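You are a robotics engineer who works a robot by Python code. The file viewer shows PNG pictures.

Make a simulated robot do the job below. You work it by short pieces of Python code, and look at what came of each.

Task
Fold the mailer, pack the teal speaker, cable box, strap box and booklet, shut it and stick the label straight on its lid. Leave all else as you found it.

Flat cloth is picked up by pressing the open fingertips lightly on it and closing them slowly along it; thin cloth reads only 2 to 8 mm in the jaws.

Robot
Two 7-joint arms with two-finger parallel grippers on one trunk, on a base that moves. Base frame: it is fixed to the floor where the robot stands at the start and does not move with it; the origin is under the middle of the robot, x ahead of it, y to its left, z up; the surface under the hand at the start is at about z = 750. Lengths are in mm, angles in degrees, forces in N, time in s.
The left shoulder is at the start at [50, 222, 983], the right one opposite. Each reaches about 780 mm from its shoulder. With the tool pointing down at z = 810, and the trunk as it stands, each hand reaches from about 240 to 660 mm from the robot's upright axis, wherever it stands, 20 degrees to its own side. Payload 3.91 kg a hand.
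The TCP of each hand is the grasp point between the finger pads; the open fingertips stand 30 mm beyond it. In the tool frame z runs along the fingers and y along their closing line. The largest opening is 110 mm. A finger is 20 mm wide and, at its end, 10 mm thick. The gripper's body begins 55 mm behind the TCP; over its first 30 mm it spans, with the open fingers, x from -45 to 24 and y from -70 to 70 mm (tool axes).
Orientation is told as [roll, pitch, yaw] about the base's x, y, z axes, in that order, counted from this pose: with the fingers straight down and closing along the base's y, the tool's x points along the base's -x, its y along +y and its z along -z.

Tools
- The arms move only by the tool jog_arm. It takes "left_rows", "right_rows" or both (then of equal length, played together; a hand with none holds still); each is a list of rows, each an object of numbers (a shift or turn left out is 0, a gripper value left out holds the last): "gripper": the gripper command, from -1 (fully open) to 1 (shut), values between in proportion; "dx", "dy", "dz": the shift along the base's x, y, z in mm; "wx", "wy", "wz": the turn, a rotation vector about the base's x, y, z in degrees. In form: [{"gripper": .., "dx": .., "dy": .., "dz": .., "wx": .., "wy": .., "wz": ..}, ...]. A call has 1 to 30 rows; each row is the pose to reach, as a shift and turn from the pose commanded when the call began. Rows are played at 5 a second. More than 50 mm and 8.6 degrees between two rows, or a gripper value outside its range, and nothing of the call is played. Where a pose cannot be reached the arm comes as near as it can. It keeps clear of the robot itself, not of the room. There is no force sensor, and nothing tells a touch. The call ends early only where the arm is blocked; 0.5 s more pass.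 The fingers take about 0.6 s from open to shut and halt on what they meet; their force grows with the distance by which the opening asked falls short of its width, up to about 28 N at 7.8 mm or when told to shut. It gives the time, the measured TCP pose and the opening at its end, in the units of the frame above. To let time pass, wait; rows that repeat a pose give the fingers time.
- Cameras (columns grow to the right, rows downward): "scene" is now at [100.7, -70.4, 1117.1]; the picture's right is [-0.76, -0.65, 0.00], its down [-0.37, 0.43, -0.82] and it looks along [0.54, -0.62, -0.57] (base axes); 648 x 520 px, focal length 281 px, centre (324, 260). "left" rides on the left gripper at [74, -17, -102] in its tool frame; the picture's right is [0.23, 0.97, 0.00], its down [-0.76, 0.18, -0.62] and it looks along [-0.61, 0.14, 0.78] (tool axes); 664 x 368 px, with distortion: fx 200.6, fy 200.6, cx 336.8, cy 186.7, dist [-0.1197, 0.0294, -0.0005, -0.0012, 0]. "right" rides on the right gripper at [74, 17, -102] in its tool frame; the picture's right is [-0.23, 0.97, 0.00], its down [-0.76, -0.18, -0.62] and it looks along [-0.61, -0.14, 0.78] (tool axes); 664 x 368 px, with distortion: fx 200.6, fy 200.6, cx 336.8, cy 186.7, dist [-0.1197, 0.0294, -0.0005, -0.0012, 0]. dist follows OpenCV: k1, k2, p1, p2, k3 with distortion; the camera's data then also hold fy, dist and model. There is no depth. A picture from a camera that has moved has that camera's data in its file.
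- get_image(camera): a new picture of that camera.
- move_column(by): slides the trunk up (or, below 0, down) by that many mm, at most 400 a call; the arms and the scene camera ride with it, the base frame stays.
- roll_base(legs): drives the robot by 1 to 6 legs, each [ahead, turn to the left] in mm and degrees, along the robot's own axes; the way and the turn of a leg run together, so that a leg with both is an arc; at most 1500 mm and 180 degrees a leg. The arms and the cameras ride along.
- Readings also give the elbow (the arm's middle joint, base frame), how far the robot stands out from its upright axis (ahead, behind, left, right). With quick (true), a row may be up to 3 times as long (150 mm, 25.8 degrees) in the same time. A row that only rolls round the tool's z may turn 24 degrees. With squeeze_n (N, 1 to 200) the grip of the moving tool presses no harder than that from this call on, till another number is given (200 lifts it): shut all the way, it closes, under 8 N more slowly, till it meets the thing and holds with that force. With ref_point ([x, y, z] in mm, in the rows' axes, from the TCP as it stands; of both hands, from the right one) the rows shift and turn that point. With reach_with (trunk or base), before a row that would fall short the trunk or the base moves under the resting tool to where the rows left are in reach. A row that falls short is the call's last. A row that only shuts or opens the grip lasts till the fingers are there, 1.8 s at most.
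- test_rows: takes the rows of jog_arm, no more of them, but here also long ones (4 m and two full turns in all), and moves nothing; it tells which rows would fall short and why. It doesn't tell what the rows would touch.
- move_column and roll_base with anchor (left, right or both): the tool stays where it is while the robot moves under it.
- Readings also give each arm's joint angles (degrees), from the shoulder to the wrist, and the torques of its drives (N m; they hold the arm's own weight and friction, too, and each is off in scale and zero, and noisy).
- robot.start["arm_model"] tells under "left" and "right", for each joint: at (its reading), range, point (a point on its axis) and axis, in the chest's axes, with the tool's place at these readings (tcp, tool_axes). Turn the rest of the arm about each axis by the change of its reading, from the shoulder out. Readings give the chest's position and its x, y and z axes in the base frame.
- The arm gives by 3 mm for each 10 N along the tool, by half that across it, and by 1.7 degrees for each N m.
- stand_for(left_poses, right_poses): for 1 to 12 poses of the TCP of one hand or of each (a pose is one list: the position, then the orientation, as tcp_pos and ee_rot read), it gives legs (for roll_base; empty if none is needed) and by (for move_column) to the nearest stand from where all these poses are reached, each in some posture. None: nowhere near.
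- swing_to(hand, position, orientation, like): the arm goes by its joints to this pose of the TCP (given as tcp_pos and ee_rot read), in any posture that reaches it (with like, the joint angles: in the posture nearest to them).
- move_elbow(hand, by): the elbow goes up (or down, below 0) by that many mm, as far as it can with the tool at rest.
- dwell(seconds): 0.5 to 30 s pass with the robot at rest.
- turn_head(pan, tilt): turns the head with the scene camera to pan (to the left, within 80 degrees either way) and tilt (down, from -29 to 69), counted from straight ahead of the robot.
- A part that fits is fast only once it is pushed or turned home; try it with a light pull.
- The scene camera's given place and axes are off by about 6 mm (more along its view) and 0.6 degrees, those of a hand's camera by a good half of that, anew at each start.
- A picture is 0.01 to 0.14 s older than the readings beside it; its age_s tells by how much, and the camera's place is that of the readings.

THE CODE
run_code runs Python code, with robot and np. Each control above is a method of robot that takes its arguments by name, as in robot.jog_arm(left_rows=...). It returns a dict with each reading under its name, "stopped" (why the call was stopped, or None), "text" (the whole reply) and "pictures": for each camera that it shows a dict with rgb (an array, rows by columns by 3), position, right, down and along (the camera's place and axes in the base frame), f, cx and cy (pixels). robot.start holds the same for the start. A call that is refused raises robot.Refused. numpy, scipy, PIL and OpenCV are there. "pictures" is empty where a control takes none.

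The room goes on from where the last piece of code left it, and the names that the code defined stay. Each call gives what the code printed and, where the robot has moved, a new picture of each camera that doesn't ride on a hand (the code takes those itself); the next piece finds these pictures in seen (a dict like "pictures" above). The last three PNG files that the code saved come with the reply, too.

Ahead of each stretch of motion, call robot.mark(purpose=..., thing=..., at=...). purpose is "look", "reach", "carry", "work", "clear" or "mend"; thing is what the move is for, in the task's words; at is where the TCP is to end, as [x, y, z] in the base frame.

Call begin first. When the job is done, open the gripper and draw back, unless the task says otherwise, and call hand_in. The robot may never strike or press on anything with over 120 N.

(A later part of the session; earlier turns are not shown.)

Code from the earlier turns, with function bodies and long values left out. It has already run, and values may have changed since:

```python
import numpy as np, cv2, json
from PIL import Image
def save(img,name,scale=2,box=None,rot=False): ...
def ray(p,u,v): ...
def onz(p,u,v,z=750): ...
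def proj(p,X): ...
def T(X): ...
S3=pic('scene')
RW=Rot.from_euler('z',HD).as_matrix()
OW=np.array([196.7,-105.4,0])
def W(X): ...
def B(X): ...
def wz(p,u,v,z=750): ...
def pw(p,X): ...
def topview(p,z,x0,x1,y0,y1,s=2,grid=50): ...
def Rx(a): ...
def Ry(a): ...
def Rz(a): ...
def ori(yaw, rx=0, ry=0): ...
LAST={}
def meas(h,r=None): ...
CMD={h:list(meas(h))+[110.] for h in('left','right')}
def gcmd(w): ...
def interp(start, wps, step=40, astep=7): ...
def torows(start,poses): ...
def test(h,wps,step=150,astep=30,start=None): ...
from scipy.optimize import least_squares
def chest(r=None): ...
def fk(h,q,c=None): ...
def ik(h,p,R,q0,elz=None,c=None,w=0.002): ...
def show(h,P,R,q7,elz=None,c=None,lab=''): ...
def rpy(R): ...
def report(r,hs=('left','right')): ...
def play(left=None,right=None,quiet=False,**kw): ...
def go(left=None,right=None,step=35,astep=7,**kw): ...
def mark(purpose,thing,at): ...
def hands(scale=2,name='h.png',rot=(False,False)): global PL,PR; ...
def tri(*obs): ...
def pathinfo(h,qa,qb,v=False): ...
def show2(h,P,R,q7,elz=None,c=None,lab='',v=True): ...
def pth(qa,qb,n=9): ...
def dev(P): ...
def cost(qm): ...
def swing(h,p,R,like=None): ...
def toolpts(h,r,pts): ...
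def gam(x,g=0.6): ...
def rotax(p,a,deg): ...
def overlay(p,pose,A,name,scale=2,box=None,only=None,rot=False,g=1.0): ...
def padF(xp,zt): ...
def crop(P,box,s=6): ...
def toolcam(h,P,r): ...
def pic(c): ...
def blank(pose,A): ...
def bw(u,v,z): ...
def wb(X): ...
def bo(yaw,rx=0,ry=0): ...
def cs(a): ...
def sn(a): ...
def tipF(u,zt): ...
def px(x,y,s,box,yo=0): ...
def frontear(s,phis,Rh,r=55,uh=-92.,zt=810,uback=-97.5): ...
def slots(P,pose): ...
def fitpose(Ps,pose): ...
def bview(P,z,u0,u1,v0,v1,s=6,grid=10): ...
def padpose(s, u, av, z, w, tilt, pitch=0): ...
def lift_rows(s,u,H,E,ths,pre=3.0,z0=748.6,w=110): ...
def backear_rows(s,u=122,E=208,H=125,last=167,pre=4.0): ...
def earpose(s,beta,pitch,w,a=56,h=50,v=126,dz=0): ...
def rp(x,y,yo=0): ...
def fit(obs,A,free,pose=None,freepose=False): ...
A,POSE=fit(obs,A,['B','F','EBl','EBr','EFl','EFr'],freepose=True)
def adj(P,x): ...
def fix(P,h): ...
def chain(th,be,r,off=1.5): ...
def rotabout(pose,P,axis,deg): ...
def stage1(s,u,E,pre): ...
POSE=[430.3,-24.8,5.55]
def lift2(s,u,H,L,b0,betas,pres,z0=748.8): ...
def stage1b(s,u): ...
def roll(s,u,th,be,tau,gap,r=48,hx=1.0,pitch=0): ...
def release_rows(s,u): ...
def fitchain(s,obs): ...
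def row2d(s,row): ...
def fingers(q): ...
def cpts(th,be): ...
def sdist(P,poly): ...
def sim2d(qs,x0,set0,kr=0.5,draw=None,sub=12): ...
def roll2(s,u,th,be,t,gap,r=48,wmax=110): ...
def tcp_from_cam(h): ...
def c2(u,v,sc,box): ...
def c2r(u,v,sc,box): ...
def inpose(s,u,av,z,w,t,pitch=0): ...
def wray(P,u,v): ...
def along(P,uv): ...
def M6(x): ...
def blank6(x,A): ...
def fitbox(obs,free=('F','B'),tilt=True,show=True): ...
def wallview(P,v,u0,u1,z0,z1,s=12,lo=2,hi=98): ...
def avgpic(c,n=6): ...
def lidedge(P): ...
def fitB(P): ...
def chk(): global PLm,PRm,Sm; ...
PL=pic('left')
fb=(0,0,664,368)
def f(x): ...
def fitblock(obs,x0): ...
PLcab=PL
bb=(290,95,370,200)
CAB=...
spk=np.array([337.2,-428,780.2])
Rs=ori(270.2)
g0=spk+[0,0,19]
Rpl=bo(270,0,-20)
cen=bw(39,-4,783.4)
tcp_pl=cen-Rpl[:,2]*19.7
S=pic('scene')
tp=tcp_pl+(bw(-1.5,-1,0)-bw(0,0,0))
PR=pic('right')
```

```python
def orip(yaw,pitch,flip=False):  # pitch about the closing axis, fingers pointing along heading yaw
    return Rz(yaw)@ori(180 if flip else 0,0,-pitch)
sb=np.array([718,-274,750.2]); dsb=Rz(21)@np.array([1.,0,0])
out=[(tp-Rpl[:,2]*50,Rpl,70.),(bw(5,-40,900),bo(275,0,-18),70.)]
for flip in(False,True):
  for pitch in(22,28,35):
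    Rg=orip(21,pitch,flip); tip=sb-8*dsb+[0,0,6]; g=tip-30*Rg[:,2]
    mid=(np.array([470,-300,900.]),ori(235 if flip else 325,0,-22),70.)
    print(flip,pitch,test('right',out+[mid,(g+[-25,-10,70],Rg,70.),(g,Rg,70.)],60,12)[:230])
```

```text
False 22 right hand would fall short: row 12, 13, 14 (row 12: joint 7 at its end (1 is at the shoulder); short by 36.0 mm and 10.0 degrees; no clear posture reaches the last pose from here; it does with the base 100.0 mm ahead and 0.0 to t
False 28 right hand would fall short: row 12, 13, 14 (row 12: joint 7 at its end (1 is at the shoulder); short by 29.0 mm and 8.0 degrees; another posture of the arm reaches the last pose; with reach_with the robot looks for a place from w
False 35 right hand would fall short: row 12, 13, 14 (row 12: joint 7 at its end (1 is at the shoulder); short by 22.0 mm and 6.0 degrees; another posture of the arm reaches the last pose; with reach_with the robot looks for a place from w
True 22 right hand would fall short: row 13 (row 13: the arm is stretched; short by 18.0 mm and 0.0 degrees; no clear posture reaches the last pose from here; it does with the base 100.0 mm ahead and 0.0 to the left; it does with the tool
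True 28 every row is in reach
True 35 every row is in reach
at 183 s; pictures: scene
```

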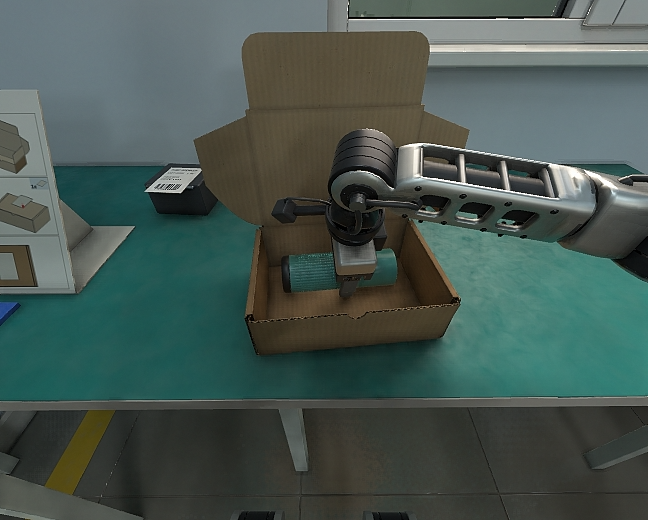

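```python
Rg=orip(21,29,True); tip=sb-8*dsb+[0,0,6]; g=tip-30*Rg[:,2]
hov=g-55*Rg[:,2]+[0,0,10]
out=[(tp-Rpl[:,2]*45+[1,0,0],Rpl,70.),(bw(2,-45,895),bo(268,0,-18),70.)]
wps=out+[(np.array([450,-230,905.]),ori(245,0,-20),70.),(np.array([540,-310,885.]),ori(220,0,-25),70.),(hov,Rg,70.)]
print(test('right',wps,60,12))
mark('reach','strap box',hov)
r=go(right=wps,step=42,astep=8)
S=pic('scene'); PR=pic('right'); save(S['rgb'],'s.png',4,box=(220,170,520,370)); save(PR['rgb'],'r.png',2)
```

```text
every row is in reach
left at [349.6 674.5 862.9] err [-0.4 -0.5 -2.1] rot err [-0.3 -0.1 -0.2] w 70.4 q [112, 80, -101, 50, -93, 100, -144] el [ 115.  512. 1005.]
right at [ 671.5 -294.6  842. ] err [-0.6 -3.   1.5] rot err [-0.1  0.2 -0.3] w 70.1 q [83, 33, -65, 49, -105, 73, -9] el [ 306. -367.  958.]
t 186.7 chest [ -2.5   1.2 982.1] stopped None
at 187 s; pictures: scene, s.png, r.png
```

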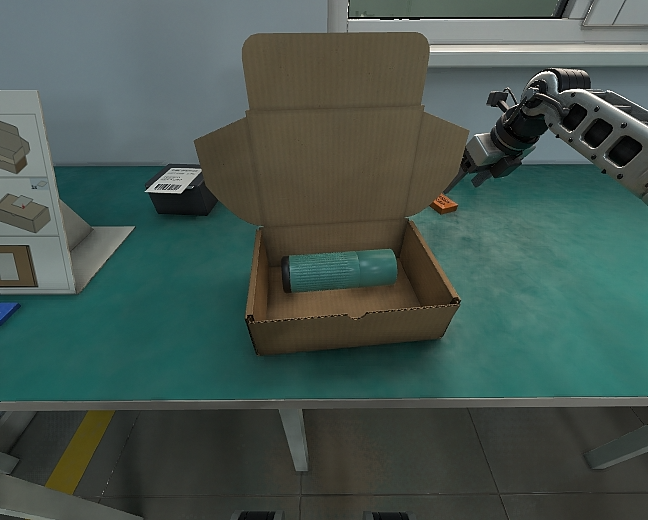

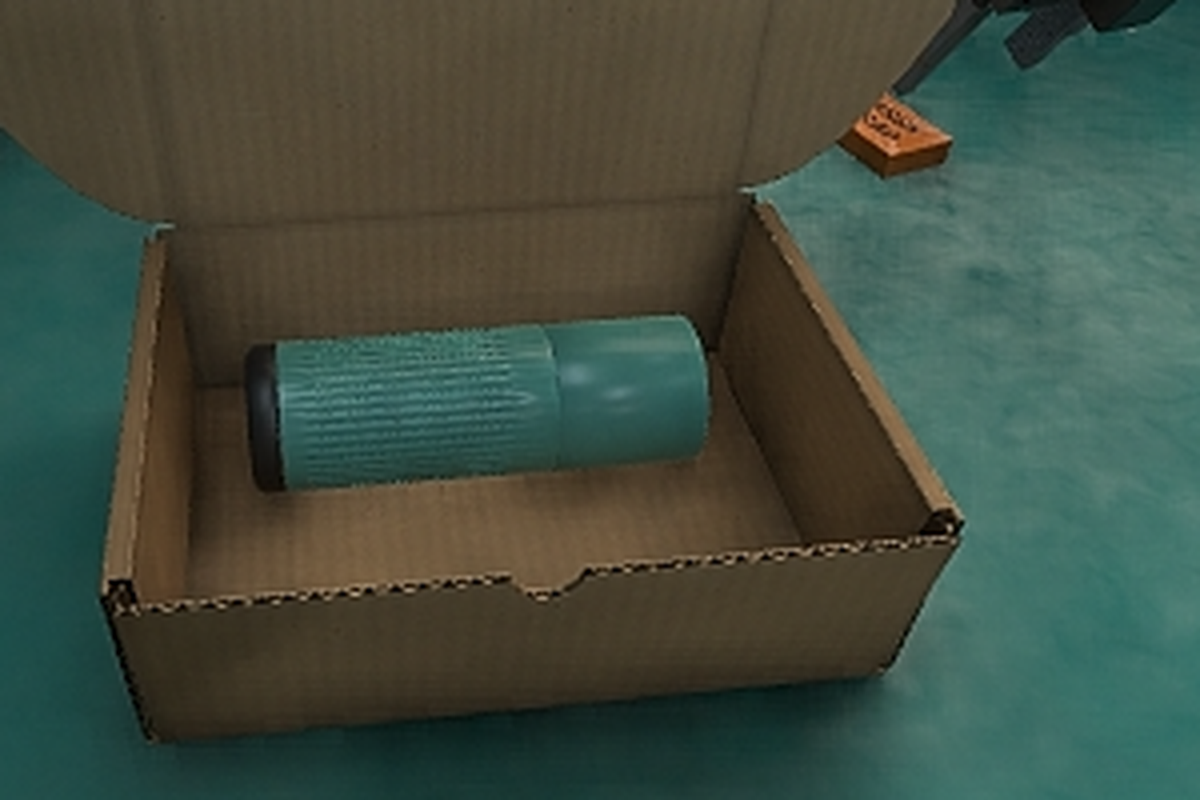

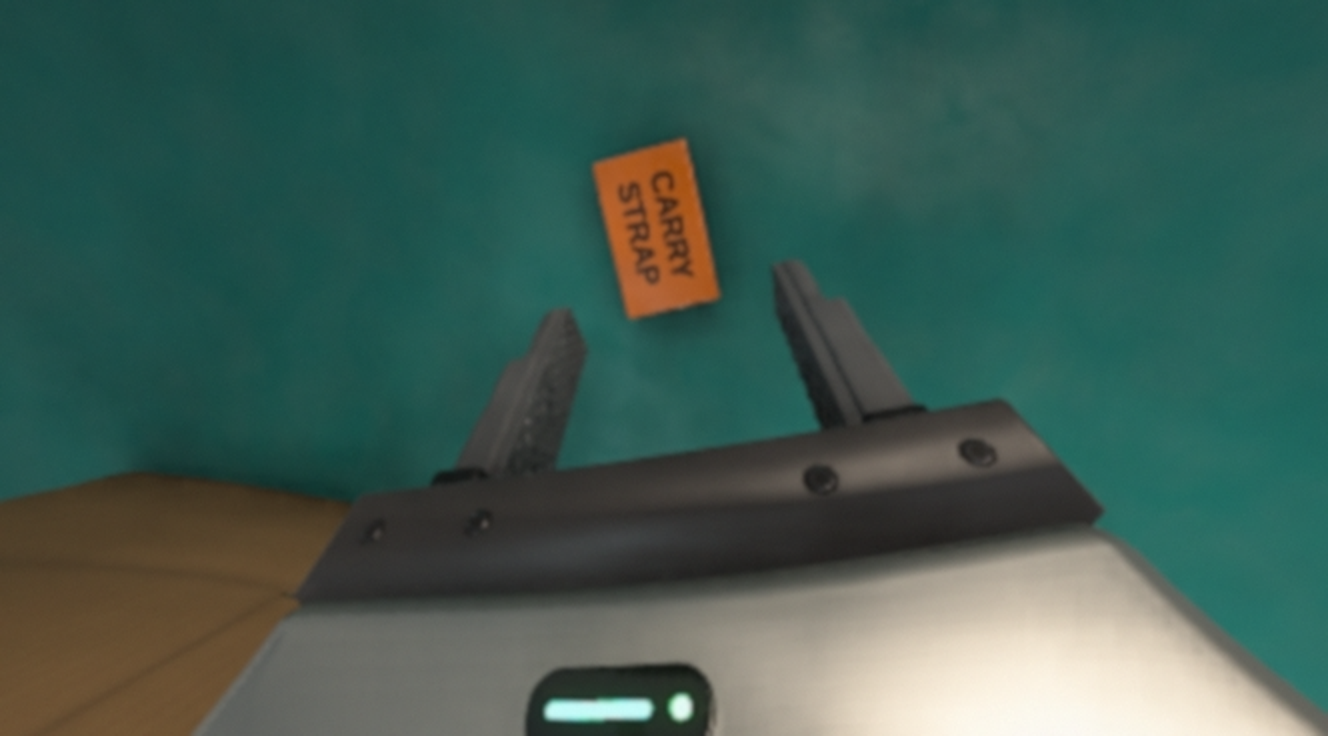

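```python
b1=(220,170)
def spkfit(P,pts):
    def f(x):
        c=bw(x[0],0,783.4); a=Rz(POSE[2]+x[1])@np.array([0,1.,0]); e=[]
        for uv in pts:
            o,d=wray(P,*uv); n=np.cross(d,a); n/=np.linalg.norm(n); e.append(abs((o-c)@n)-30.2)
        return e
    so=least_squares(f,[38,0]); print('speaker u, turn',so.x.round(1),so.fun.round(1)); return so.x
spkfit(S,[c2(290,342,4,b1),c2(530,325,4,b1),c2(300,489,4,b1),c2(540,471,4,b1)])
print([wb(wz(S,*c2(u,v,4,b1),800)).round(0) for u,v in((245,400),(707,400))])
f0=(0,0)
STR=fitblock([(PR,'fl',c2(592,163,2,f0)),(PR,'fr',c2(686,138,2,f0)),(PR,'nl',c2(629,320,2,f0)),(PR,'nr',c2(720,298,2,f0)),(S,'nl',c2(891,155,4,b1)),(S,'nr',c2(952,141,4,b1)),(S,'nl0',c2(886,177,4,b1)),(S,'nr0',c2(946,164,4,b1))],[718,-274,21,73,44,16])
Rc=ori(CAB[2]); gc=np.array([CAB[0],CAB[1],785.5])
mark('reach','cable box',gc)
r=go(left=[(gc+[0,0,35],Rc,68.),(gc+[0,0,6],Rc,64.),(gc,Rc,62.,1),(gc,Rc,0.,1)],step=28)
PL=pic('left'); save(PL['rgb'],'l.png',2,rot=True)
```

```text
speaker u, turn [34.7  0.1] [-0.7 -0.3 -0.6 -0.3]
[array([ 28.,  93., 800.]), array([ 10., -86., 800.])]
[ 720.1 -270.4   22.5   76.6   44.9   17.1] [ 0.6  0.5 -0.3 -0.5  1.2  0.8  1.3  1.1 -1.6 -0.7 -1.2 -1.1 -2.5  0.3
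 -2.  -0.4]
left at [363.3 703.5 784.5] err [ 0.2 -0.2 -1. ] rot err [ 0.   0.1 -0.2] w 43.2 q [95, 73, -102, 33, -83, 87, -153] el [155. 500. 987.]
right at [ 671.9 -293.8  841.9] err [-0.2 -2.2  1.4] rot err [-0.3 -0.  -0.1] w 70.1 q [83, 33, -65, 49, -105, 73, -9] el [ 306. -367.  958.]
t 189.0 chest [ -2.4   1.3 982.1] stopped None
at 189 s; pictures: scene, l.png
```

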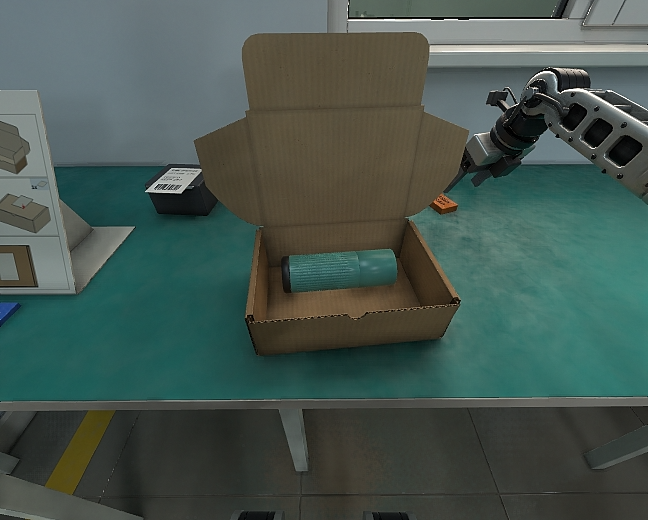

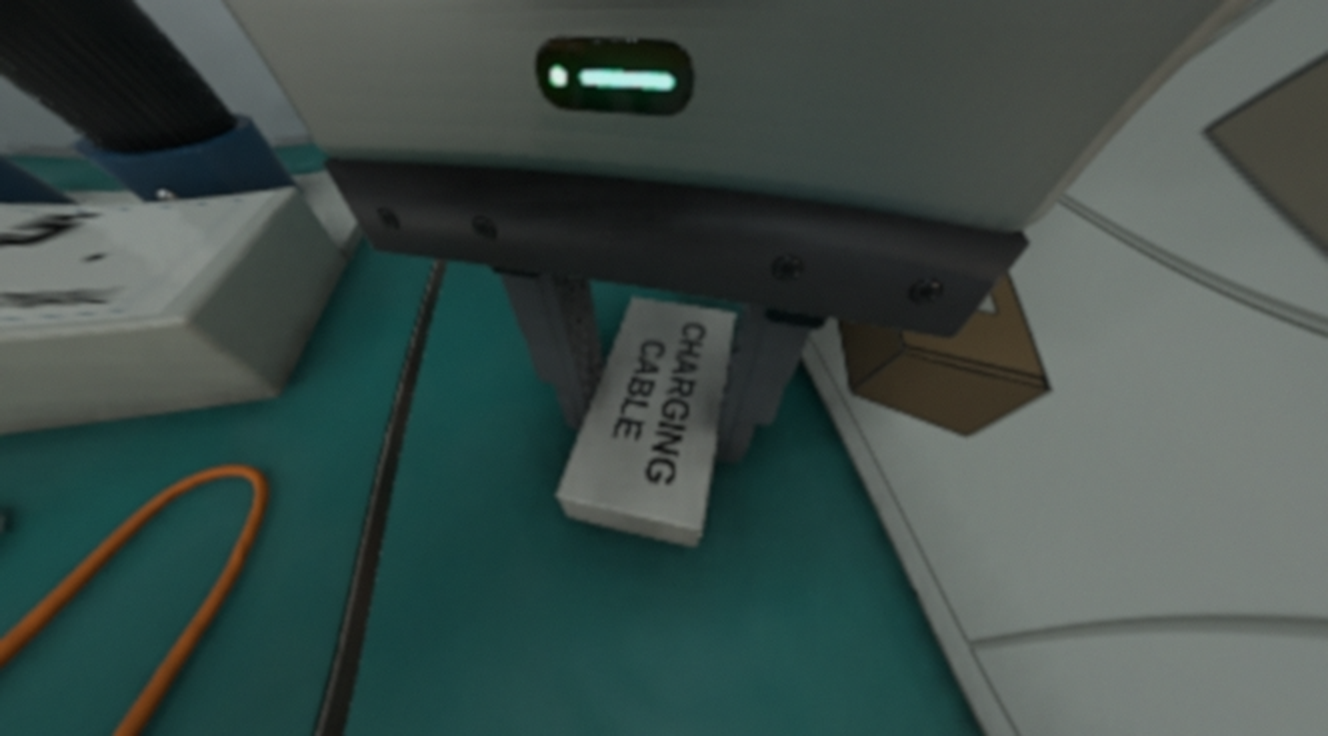

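```python
for yw in (90,-90,0):
    Rcp=bo(yw); tpc=bw(-40,45,787.4)
    ym=(CAB[2]+yw+POSE[2])/2
    wps=[(gc+[0,0,15],Rc,0.,1),(np.array([355,640,865.]),ori(CAB[2]*0.7+ym*0.3),0.),(np.array([355,350,895.]),ori(ym),0.),(bw(-40,75,890),Rcp,0.),(bw(-40,45,850),Rcp,0.),(tpc,Rcp,0.)]
    print(yw,test('left',wps,60,15)[:260])
    q=np.array(LAST['r']['left_joint angles'],float)
    for p,R,w in interp(CMD['left'],wps,100,20): q,e,el=ik('left',p,R,q)
    print(q.round(0),e,el.round(0))
```

```text
90 every row is in reach
[  99.   17. -101.  104.  -83.   80.    1.] 1.8435528638856894e-05 [ 335.  292. 1026.]
-90 left hand would fall short: row 14, 15, 16, 17 (row 14: joint 6, 7 at its end (1 is at the shoulder); short by 31.0 mm and 7.0 degrees; another posture of the arm reaches the last pose; with reach_with the robot looks for a place from which the rows are in rea
[  94.   18.  -95.  106.  -90.   86. -172.] 13.820513939155449 [ 337.  295. 1000.]
0 every row is in reach
[ 97.  18. -99. 104. -85.  82. -89.] 1.7933893041591963e-05 [ 336.  294. 1015.]
at 189 s; pictures: scene
```

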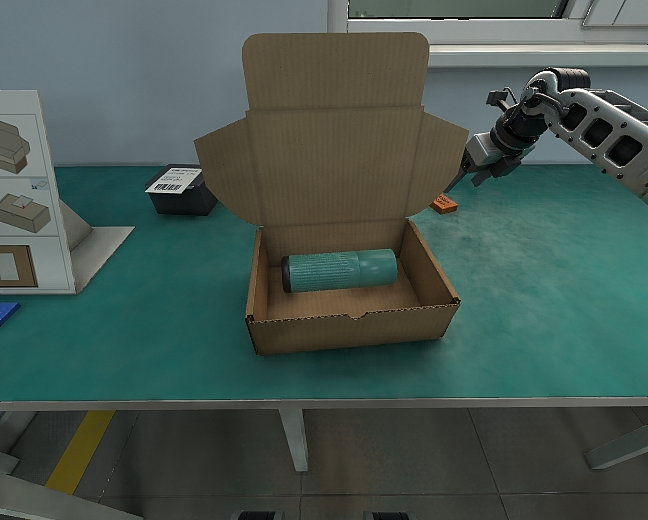

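```python
Rcp=bo(90); tpc=bw(-40,45,787.6); ym=82
wps=[(gc+[0,0,15],Rc,0.,1),(np.array([355,640,865.]),ori(72),0.),(np.array([355,350,895.]),ori(ym),0.),(bw(-40,75,892),Rcp,0.),(bw(-40,47,850),Rcp,0.)]
mark('carry','cable box',tpc)
r=go(left=wps,step=44)
e=meas('left')[0]-CMD['left'][0]; e[2]=0
r=go(left=[(tpc-e*0.7+[0,0,8],Rcp,0.),(tpc-e*0.7,Rcp,0.,1),(tpc-e*0.7,Rcp,51.,1)],step=30)
print(wb(meas('left')[0]))
PL=pic('left'); save(PL['rgb'],'l.png',2,rot=True)
```

```text
left at [376.3  11.4 847.9] err [-1.4 -1.7 -2.1] rot err [-0.3  0.1 -0.2] w 43.2 q [107, 18, -98, 103, -75, 84, 0] el [ 327.  294. 1064.]
right at [ 672.1 -293.6  841.9] err [ 0.  -2.   1.4] rot err [-0.3 -0.  -0.1] w 70.1 q [83, 33, -65, 49, -105, 73, -9] el [ 306. -367.  958.]
t 193.7 chest [ -2.4   1.3 981.8] stopped None
left at [380.   12.9 785.9] err [ 1.1  0.6 -1.7] rot err [-0.2  0.2 -0.2] w 50.9 q [101, 17, -104, 104, -82, 77, 0] el [ 336.  291. 1033.]
right at [ 672.  -293.8  841.6] err [-0.1 -2.1  1.1] rot err [-0.3  0.1 -0.1] w 70.1 q [82, 33, -65, 49, -105, 72, -9] el [ 304. -366.  957.]
t 194.8 chest [ -1.4   1.2 984.8] stopped None
[-37.78244162  46.55618246 785.9       ]
at 195 s; pictures: scene, l.png
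```

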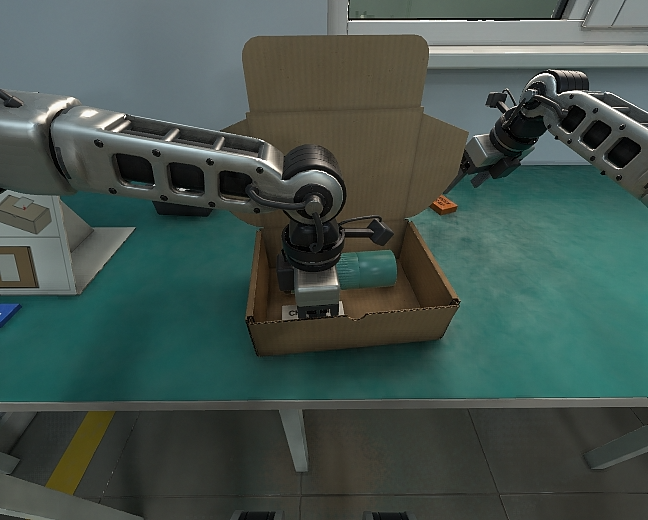

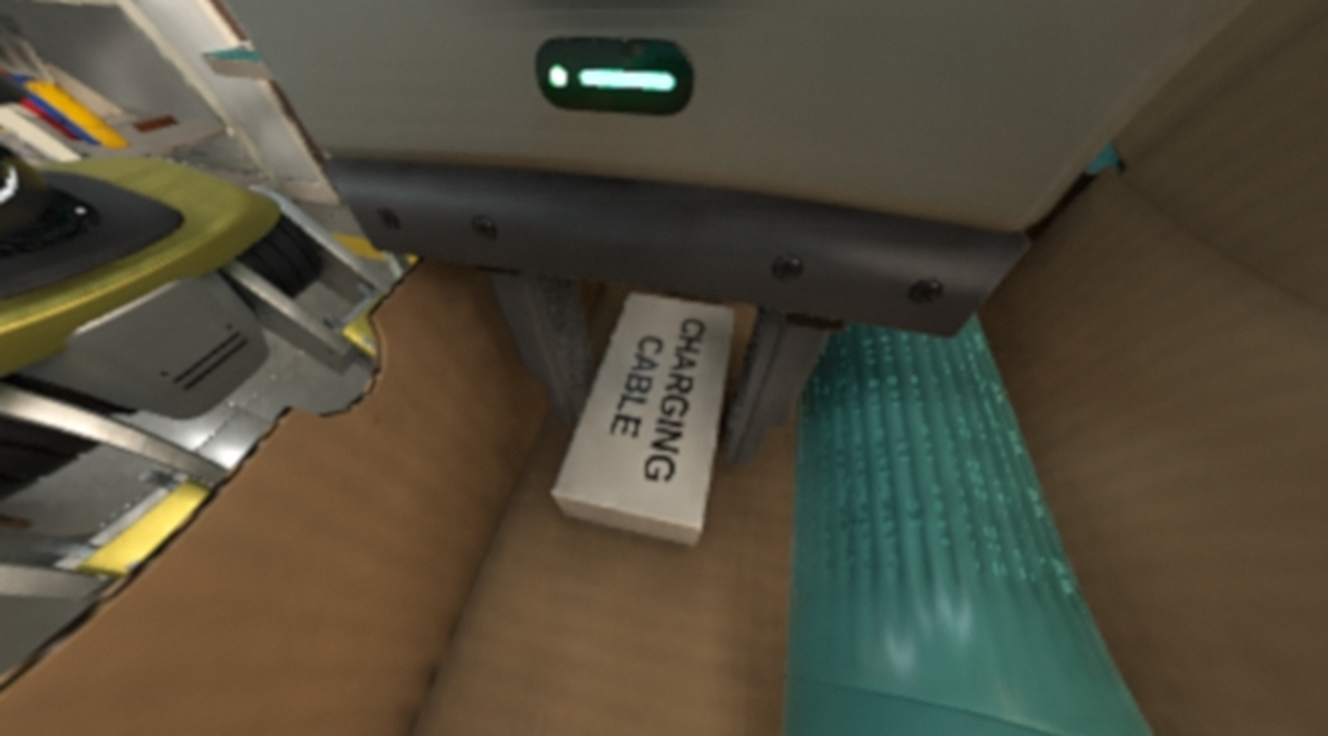

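```python
print(wz(PLcab,*c2r(717,707,2,fb),756.2).round(1),wz(PLcab,*c2r(839,673,2,fb),756.2).round(1))
print([wz(S3,u/2-.5,v/2-.5,756.2).round(1) for u,v in((116,520),(165,486),(252,497),(208,534))],[wz(S3,u/2-.5,v/2-.5,750.2).round(1) for u,v in((209,541),(253,504))])
S=pic('scene'); save(S['rgb'],'s.png',14,box=(0,285,50,340))
bk=np.array([383,527,750.2]); Rb=ori(180,0,-7)
wps=[(bw(-39,46,885),Rcp,55.),(np.array([360,200,900.]),ori(125,0,-3),80.),(np.array([362,420,880.]),ori(162,0,-6),105.),(np.array([372,527,835.]),Rb,110.),(np.array([379,527,781.]),Rb,110.)]
print(test('left',wps,60,15))
```

```text
[354.5 575.9 756.2] [409.7 575.8 756.2]
[array([356.9, 576.7, 756.2]), array([408.5, 574.3, 756.2]), array([411.4, 478.7, 756.2]), array([358.1, 479.9, 756.2])] [array([355.3, 479.9, 750.2]), array([408.1, 478.1, 750.2])]
every row is in reach
at 195 s; pictures: scene, s.png
```

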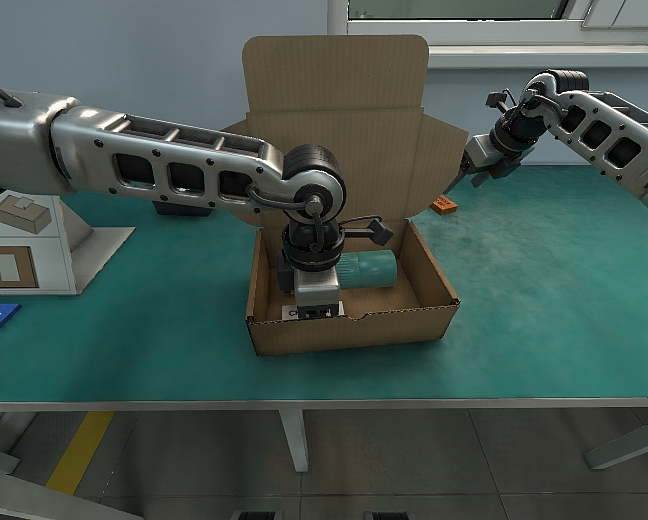

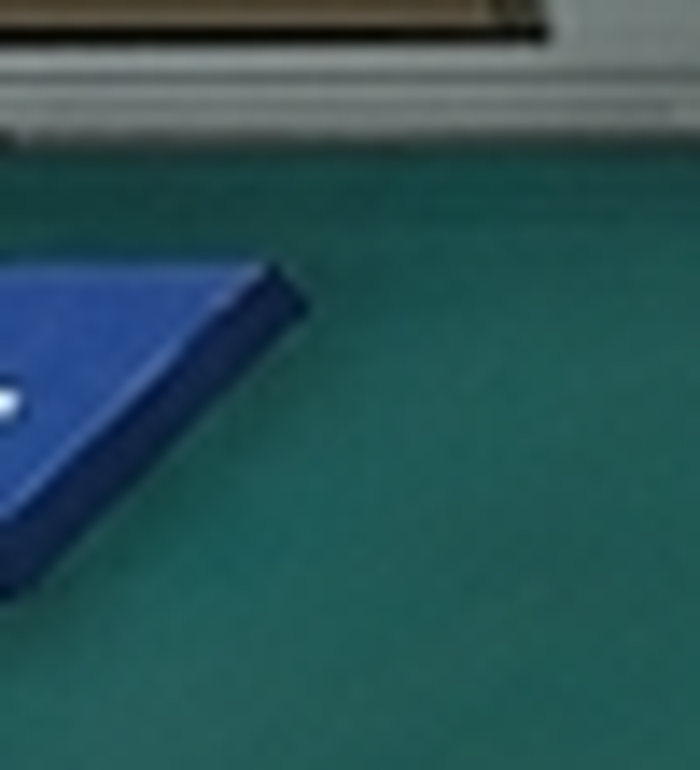

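```python
mark('reach','booklet',wps[3][0])
r=go(left=wps[:4],step=44,astep=8)
PLbk=pic('left'); save(PLbk['rgb'],'l.png',2)
dsb=Rz(22.3)@np.array([1.,0,0]); 
c_=np.mean([wz(PR,*c2(u,v,2,f0),767.2) for u,v in((592,163),(686,138),(629,320),(720,298))],0); print(c_)
cs_=[wz(PR,*c2(u,v,2,f0),767.2) for u,v in((592,163),(686,138),(629,320),(720,298))]; d_=(cs_[0]+cs_[1]-cs_[2]-cs_[3])/2; print(np.degrees(np.arctan2(d_[1],d_[0])),np.linalg.norm(d_),np.linalg.norm(cs_[0]-cs_[1]))
sb=np.array([c_[0],c_[1],750.2]); ysb=np.degrees(np.arctan2(d_[1],d_[0])); dsb=Rz(ysb)@np.array([1.,0,0])
Rg=orip(ysb,29,True); tip=sb-3*dsb+[0,0,6.3]; g=tip-30*Rg[:,2]
print(test('right',[(g-20*Rg[:,2]+[0,0,5],Rg,64.),(g,Rg,62.)],30,10))
```

```text
left at [372.4 526.4 835.1] err [ 0.4 -0.6  0.1] rot err [ 0.1 -0.  -0.1] w 108.0 q [109, 91, -101, 94, -90, 91, 3] el [ 63. 521. 983.]
right at [ 672.  -293.9  841.8] err [-0.1 -2.3  1.3] rot err [-0.3 -0.  -0.1] w 70.1 q [83, 33, -65, 49, -105, 73, -9] el [ 304. -370.  958.]
t 198.7 chest [-2.90e+00  7.00e-01  9.81e+02] stopped None
[ 720.39628121 -269.67982331  767.2       ]
21.899978413612278 75.50388375608789 45.46133047161716
every row is in reach
at 199 s; pictures: scene, l.png
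```

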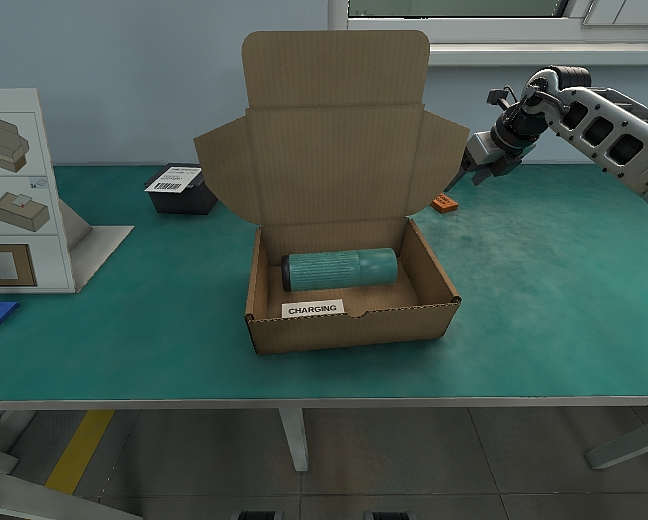

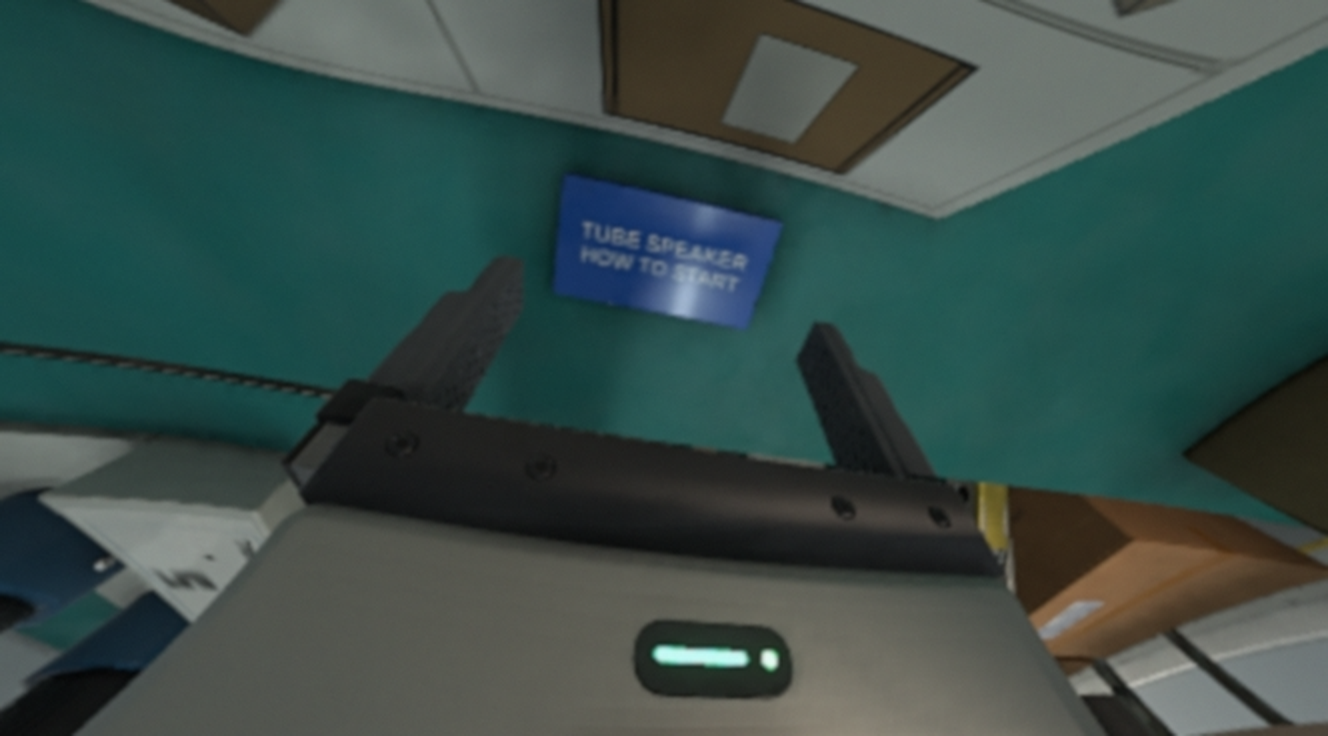

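```python
mark('reach','strap box',g)
gg=g+np.array([0,1.2,0])
r=go(right=[(gg-25*Rg[:,2]+[0,0,5],Rg,66.),(gg+[0,0,3],Rg,62.),(gg,Rg,60.,1),(gg,Rg,40.,1)],step=25)
PR=pic('right'); save(PR['rgb'],'r.png',2); print(meas('right')[0]-g)
```

```text
left at [372.7 524.3 834.8] err [ 0.7 -2.7 -0.2] rot err [ 0.1 -0.  -0.3] w 108.0 q [109, 91, -101, 94, -90, 91, 3] el [ 63. 521. 983.]
right at [ 703.2 -274.5  783.6] err [-1.   0.6  0.9] rot err [-0.2  0.2 -0.1] w 43.8 q [81, 21, -65, 28, -104, 65, -19] el [ 328. -315.  944.]
t 200.7 chest [-2.80e+00  8.00e-01  9.81e+02] stopped None
[-0.95068298  1.7673208   0.86140879]
at 201 s; pictures: scene, r.png
```

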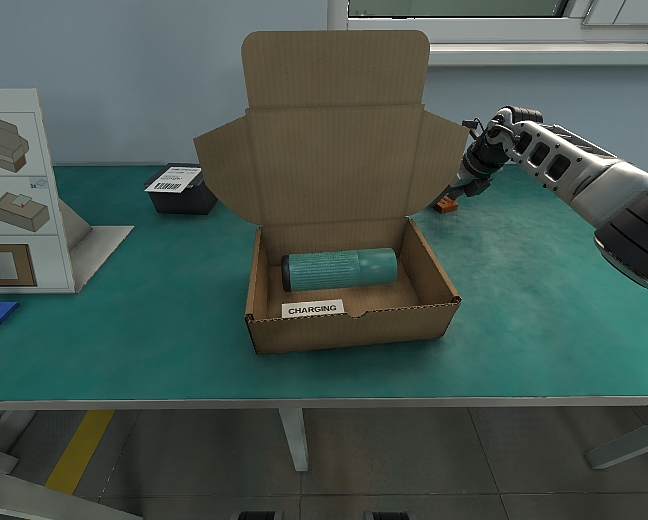

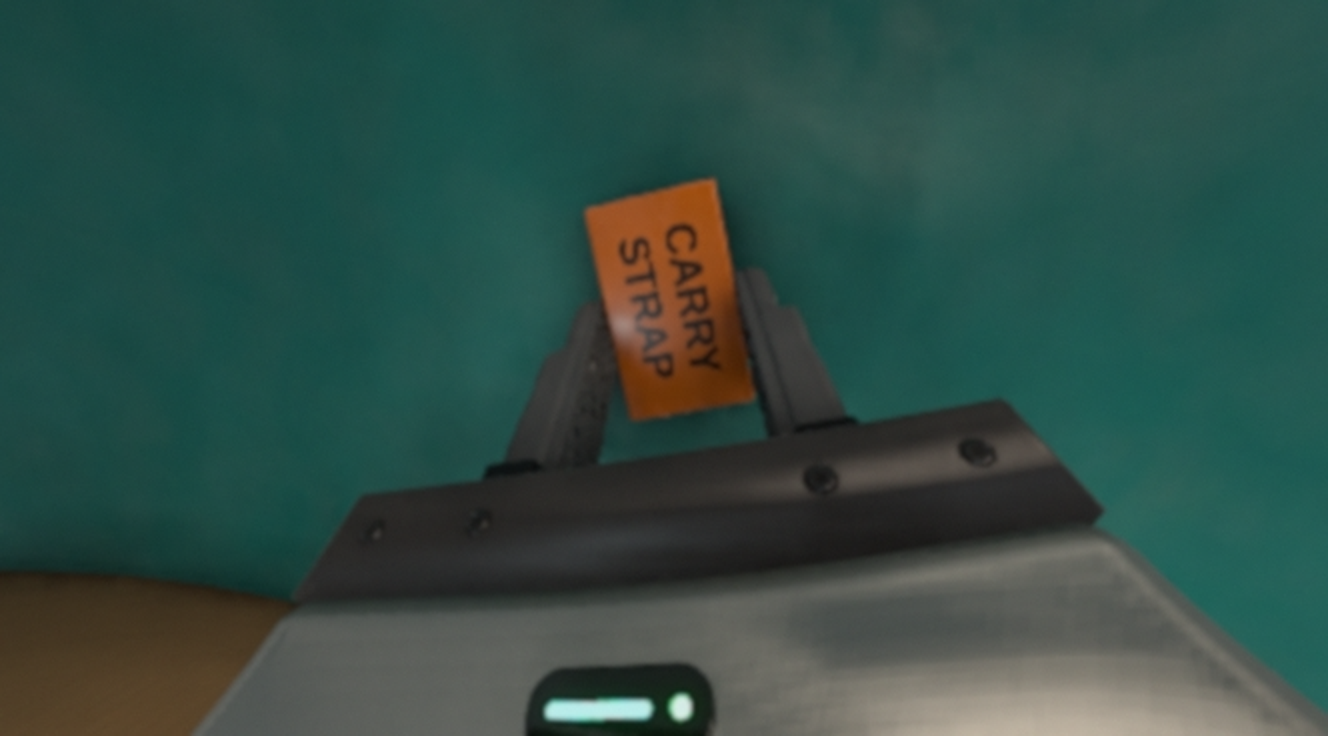

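```python
Rsp=bo(180,0,-3); tps=bw(-38.5,-48,789)
wps=[(gg+[-6,-2,18],Rg,40.,1),(np.array([630,-305,850.]),orip(19,27,True),40.),(np.array([500,-315,895.]),orip(14,19,True),40.),(np.array([412,-210,910.]),orip(9,9,True),40.),(bw(-44,-62,905),Rsp,40.),(bw(-44,-49,862),Rsp,40.)]
print(test('right',wps+[(tps,Rsp,40.)],60,15))
mark('carry','strap box',tps)
r=go(right=wps,step=42)
S=pic('scene'); PR=pic('right'); save(PR['rgb'],'r.png',2)
```

```text
every row is in reach
left at [372.7 524.3 834.9] err [ 0.7 -2.7 -0.1] rot err [ 0.1 -0.  -0.3] w 108.0 q [109, 91, -101, 94, -90, 91, 3] el [ 65. 523. 983.]
right at [384.1 -82.  861.4] err [ 0.4  0.8 -0.6] rot err [-0.1 -0.1 -0.1] w 43.7 q [96, 32, -83, 112, -85, 96, 75] el [ 306. -362. 1011.]
t 204.5 chest [-2.000e+00  6.000e-01  9.835e+02] stopped None
at 205 s; pictures: scene, r.png
```

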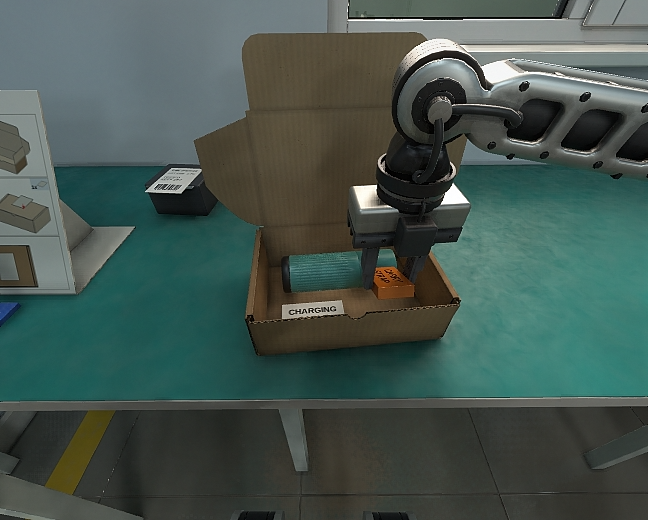

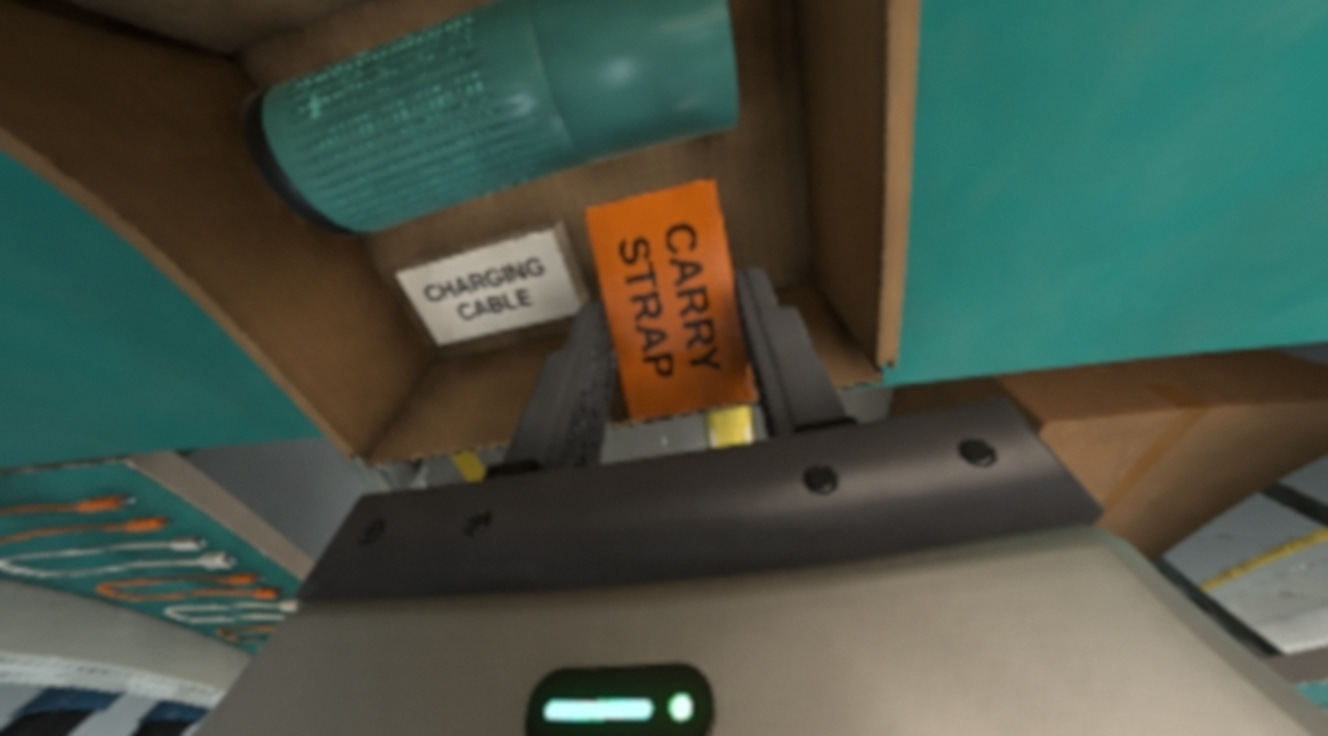

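```python
mark('carry','strap box',tps)
rows=[(bw(-44,-49,835),Rsp,40.),(bw(-43,-49,812),Rsp,40.),(bw(-41,-49,802),Rsp,40.),(bw(-39.5,-49,794),Rsp,40.),(bw(-39,-49,788.5),Rsp,40.),(bw(-39,-49,788.5),Rsp,54.)]
r=play(right=rows); print(wb(meas('right')[0]))
PR=pic('right'); save(PR['rgb'],'r.png',2)
```

```text
left at [372.6 524.4 834.8] err [ 0.6 -2.6 -0.2] rot err [ 0.1 -0.  -0.1] w 108.0 q [109, 91, -101, 94, -90, 91, 3] el [ 64. 520. 984.]
right at [388.  -82.3 787.9] err [-0.7  0.  -0.6] rot err [ 0.  -0.1 -0. ] w 54.4 q [89, 32, -90, 112, -94, 89, 74] el [ 312. -364.  981.]
t 206.0 chest [ -2.4   1.7 982. ] stopped None
[-39.66161797 -48.90998273 787.9       ]
at 206 s; pictures: scene, r.png
```

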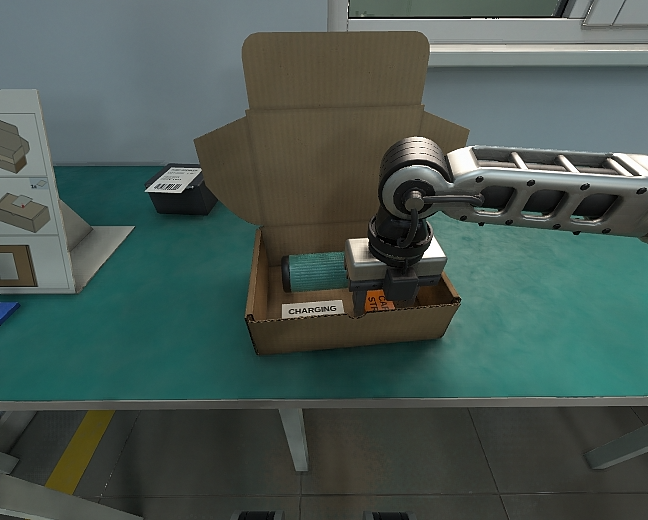

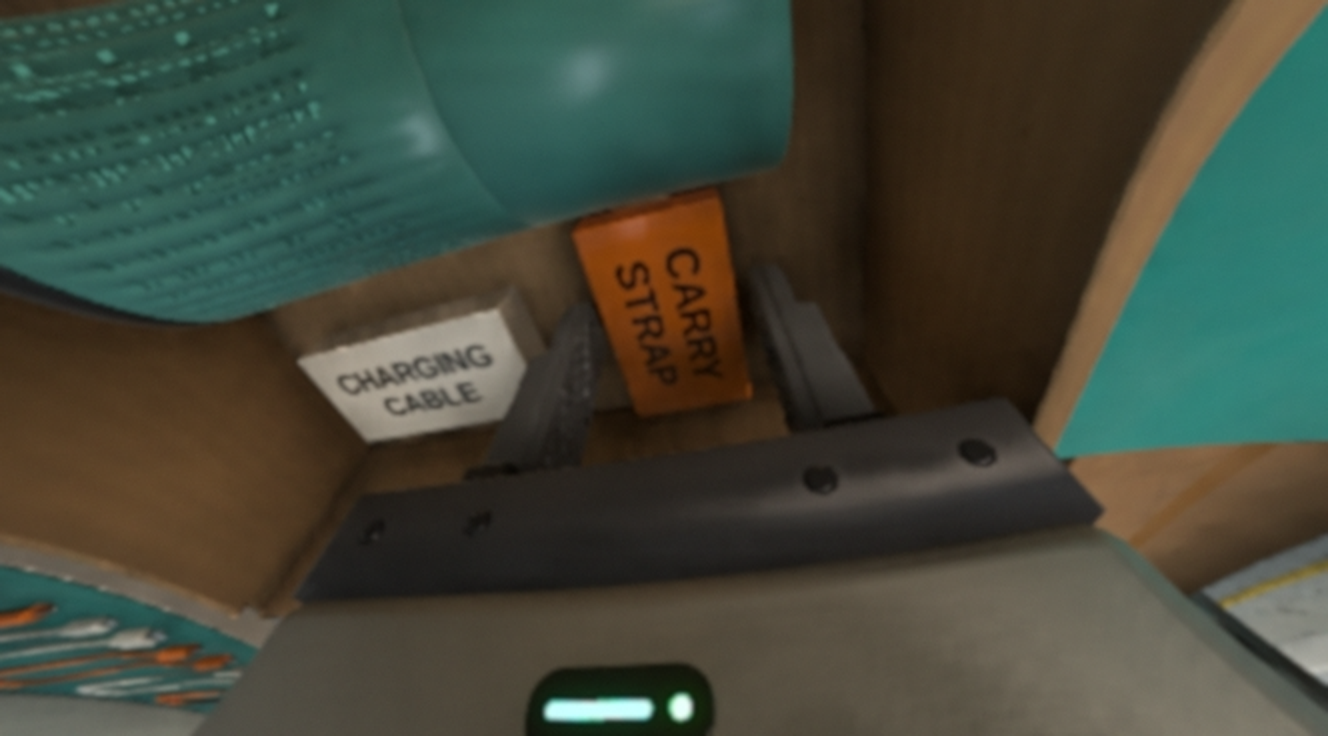

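```python
print([wb(wz(PR,*c2(u,v,2,f0),770.3)).round(1) for u,v in((572,234),(719,199),(637,416),(752,399))])
S=avgpic('scene',3); print(fitB(S))
def planeview(P,O,ex,ey,x0,x1,y0,y1,s=3,grid=20,g=0.7):
    xs=np.arange(x0,x1,1/s); ys=np.arange(y1,y0,-1/s); XX,YY=np.meshgrid(xs,ys)
    X=O+XX.reshape(-1,1)*ex+YY.reshape(-1,1)*ey
    uv=proj(P,X@RW.T+OW).astype(np.float32)
    im=np.ascontiguousarray(cv2.remap(gam(P['rgb'],g),uv[:,0].reshape(XX.shape),uv[:,1].reshape(XX.shape),cv2.INTER_CUBIC))
    for y in np.arange(np.ceil(y0/grid)*grid,y1,grid):
        for x in np.arange(np.ceil(x0/grid)*grid,x1,grid): cv2.drawMarker(im,(int((x-x0)*s),int((y1-y)*s)),(255,255,0),cv2.MARKER_CROSS,5,1)
        cv2.putText(im,str(int(y)),(2,int((y1-y)*s)),0,0.4,(255,255,255),1)
    for x in np.arange(np.ceil(x0/grid)*grid,x1,grid): cv2.putText(im,str(int(x)),(int((x-x0)*s)-12,12),0,0.4,(255,255,255),1)
    return im
Rb_=Rz(POSE[2]); eu,ev,ez=Rb_[:,0],Rb_[:,1],np.array([0,0,1.])
Image.fromarray(planeview(S,bw(84.5,0,751.7),-ev,eu*cs(84.6)+ez*sn(84.6),-210,210,60,350,3)).save('a.png')
```

```text
[array([  1.7, -28. , 770.3]), array([  1.6, -71.6, 770.3]), array([-70.4, -26.9, 770.3]), array([-71.8, -71.6, 770.3])]
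(array([84.5, -0.5]), np.float64(0.1))
at 206 s; pictures: a.png
```

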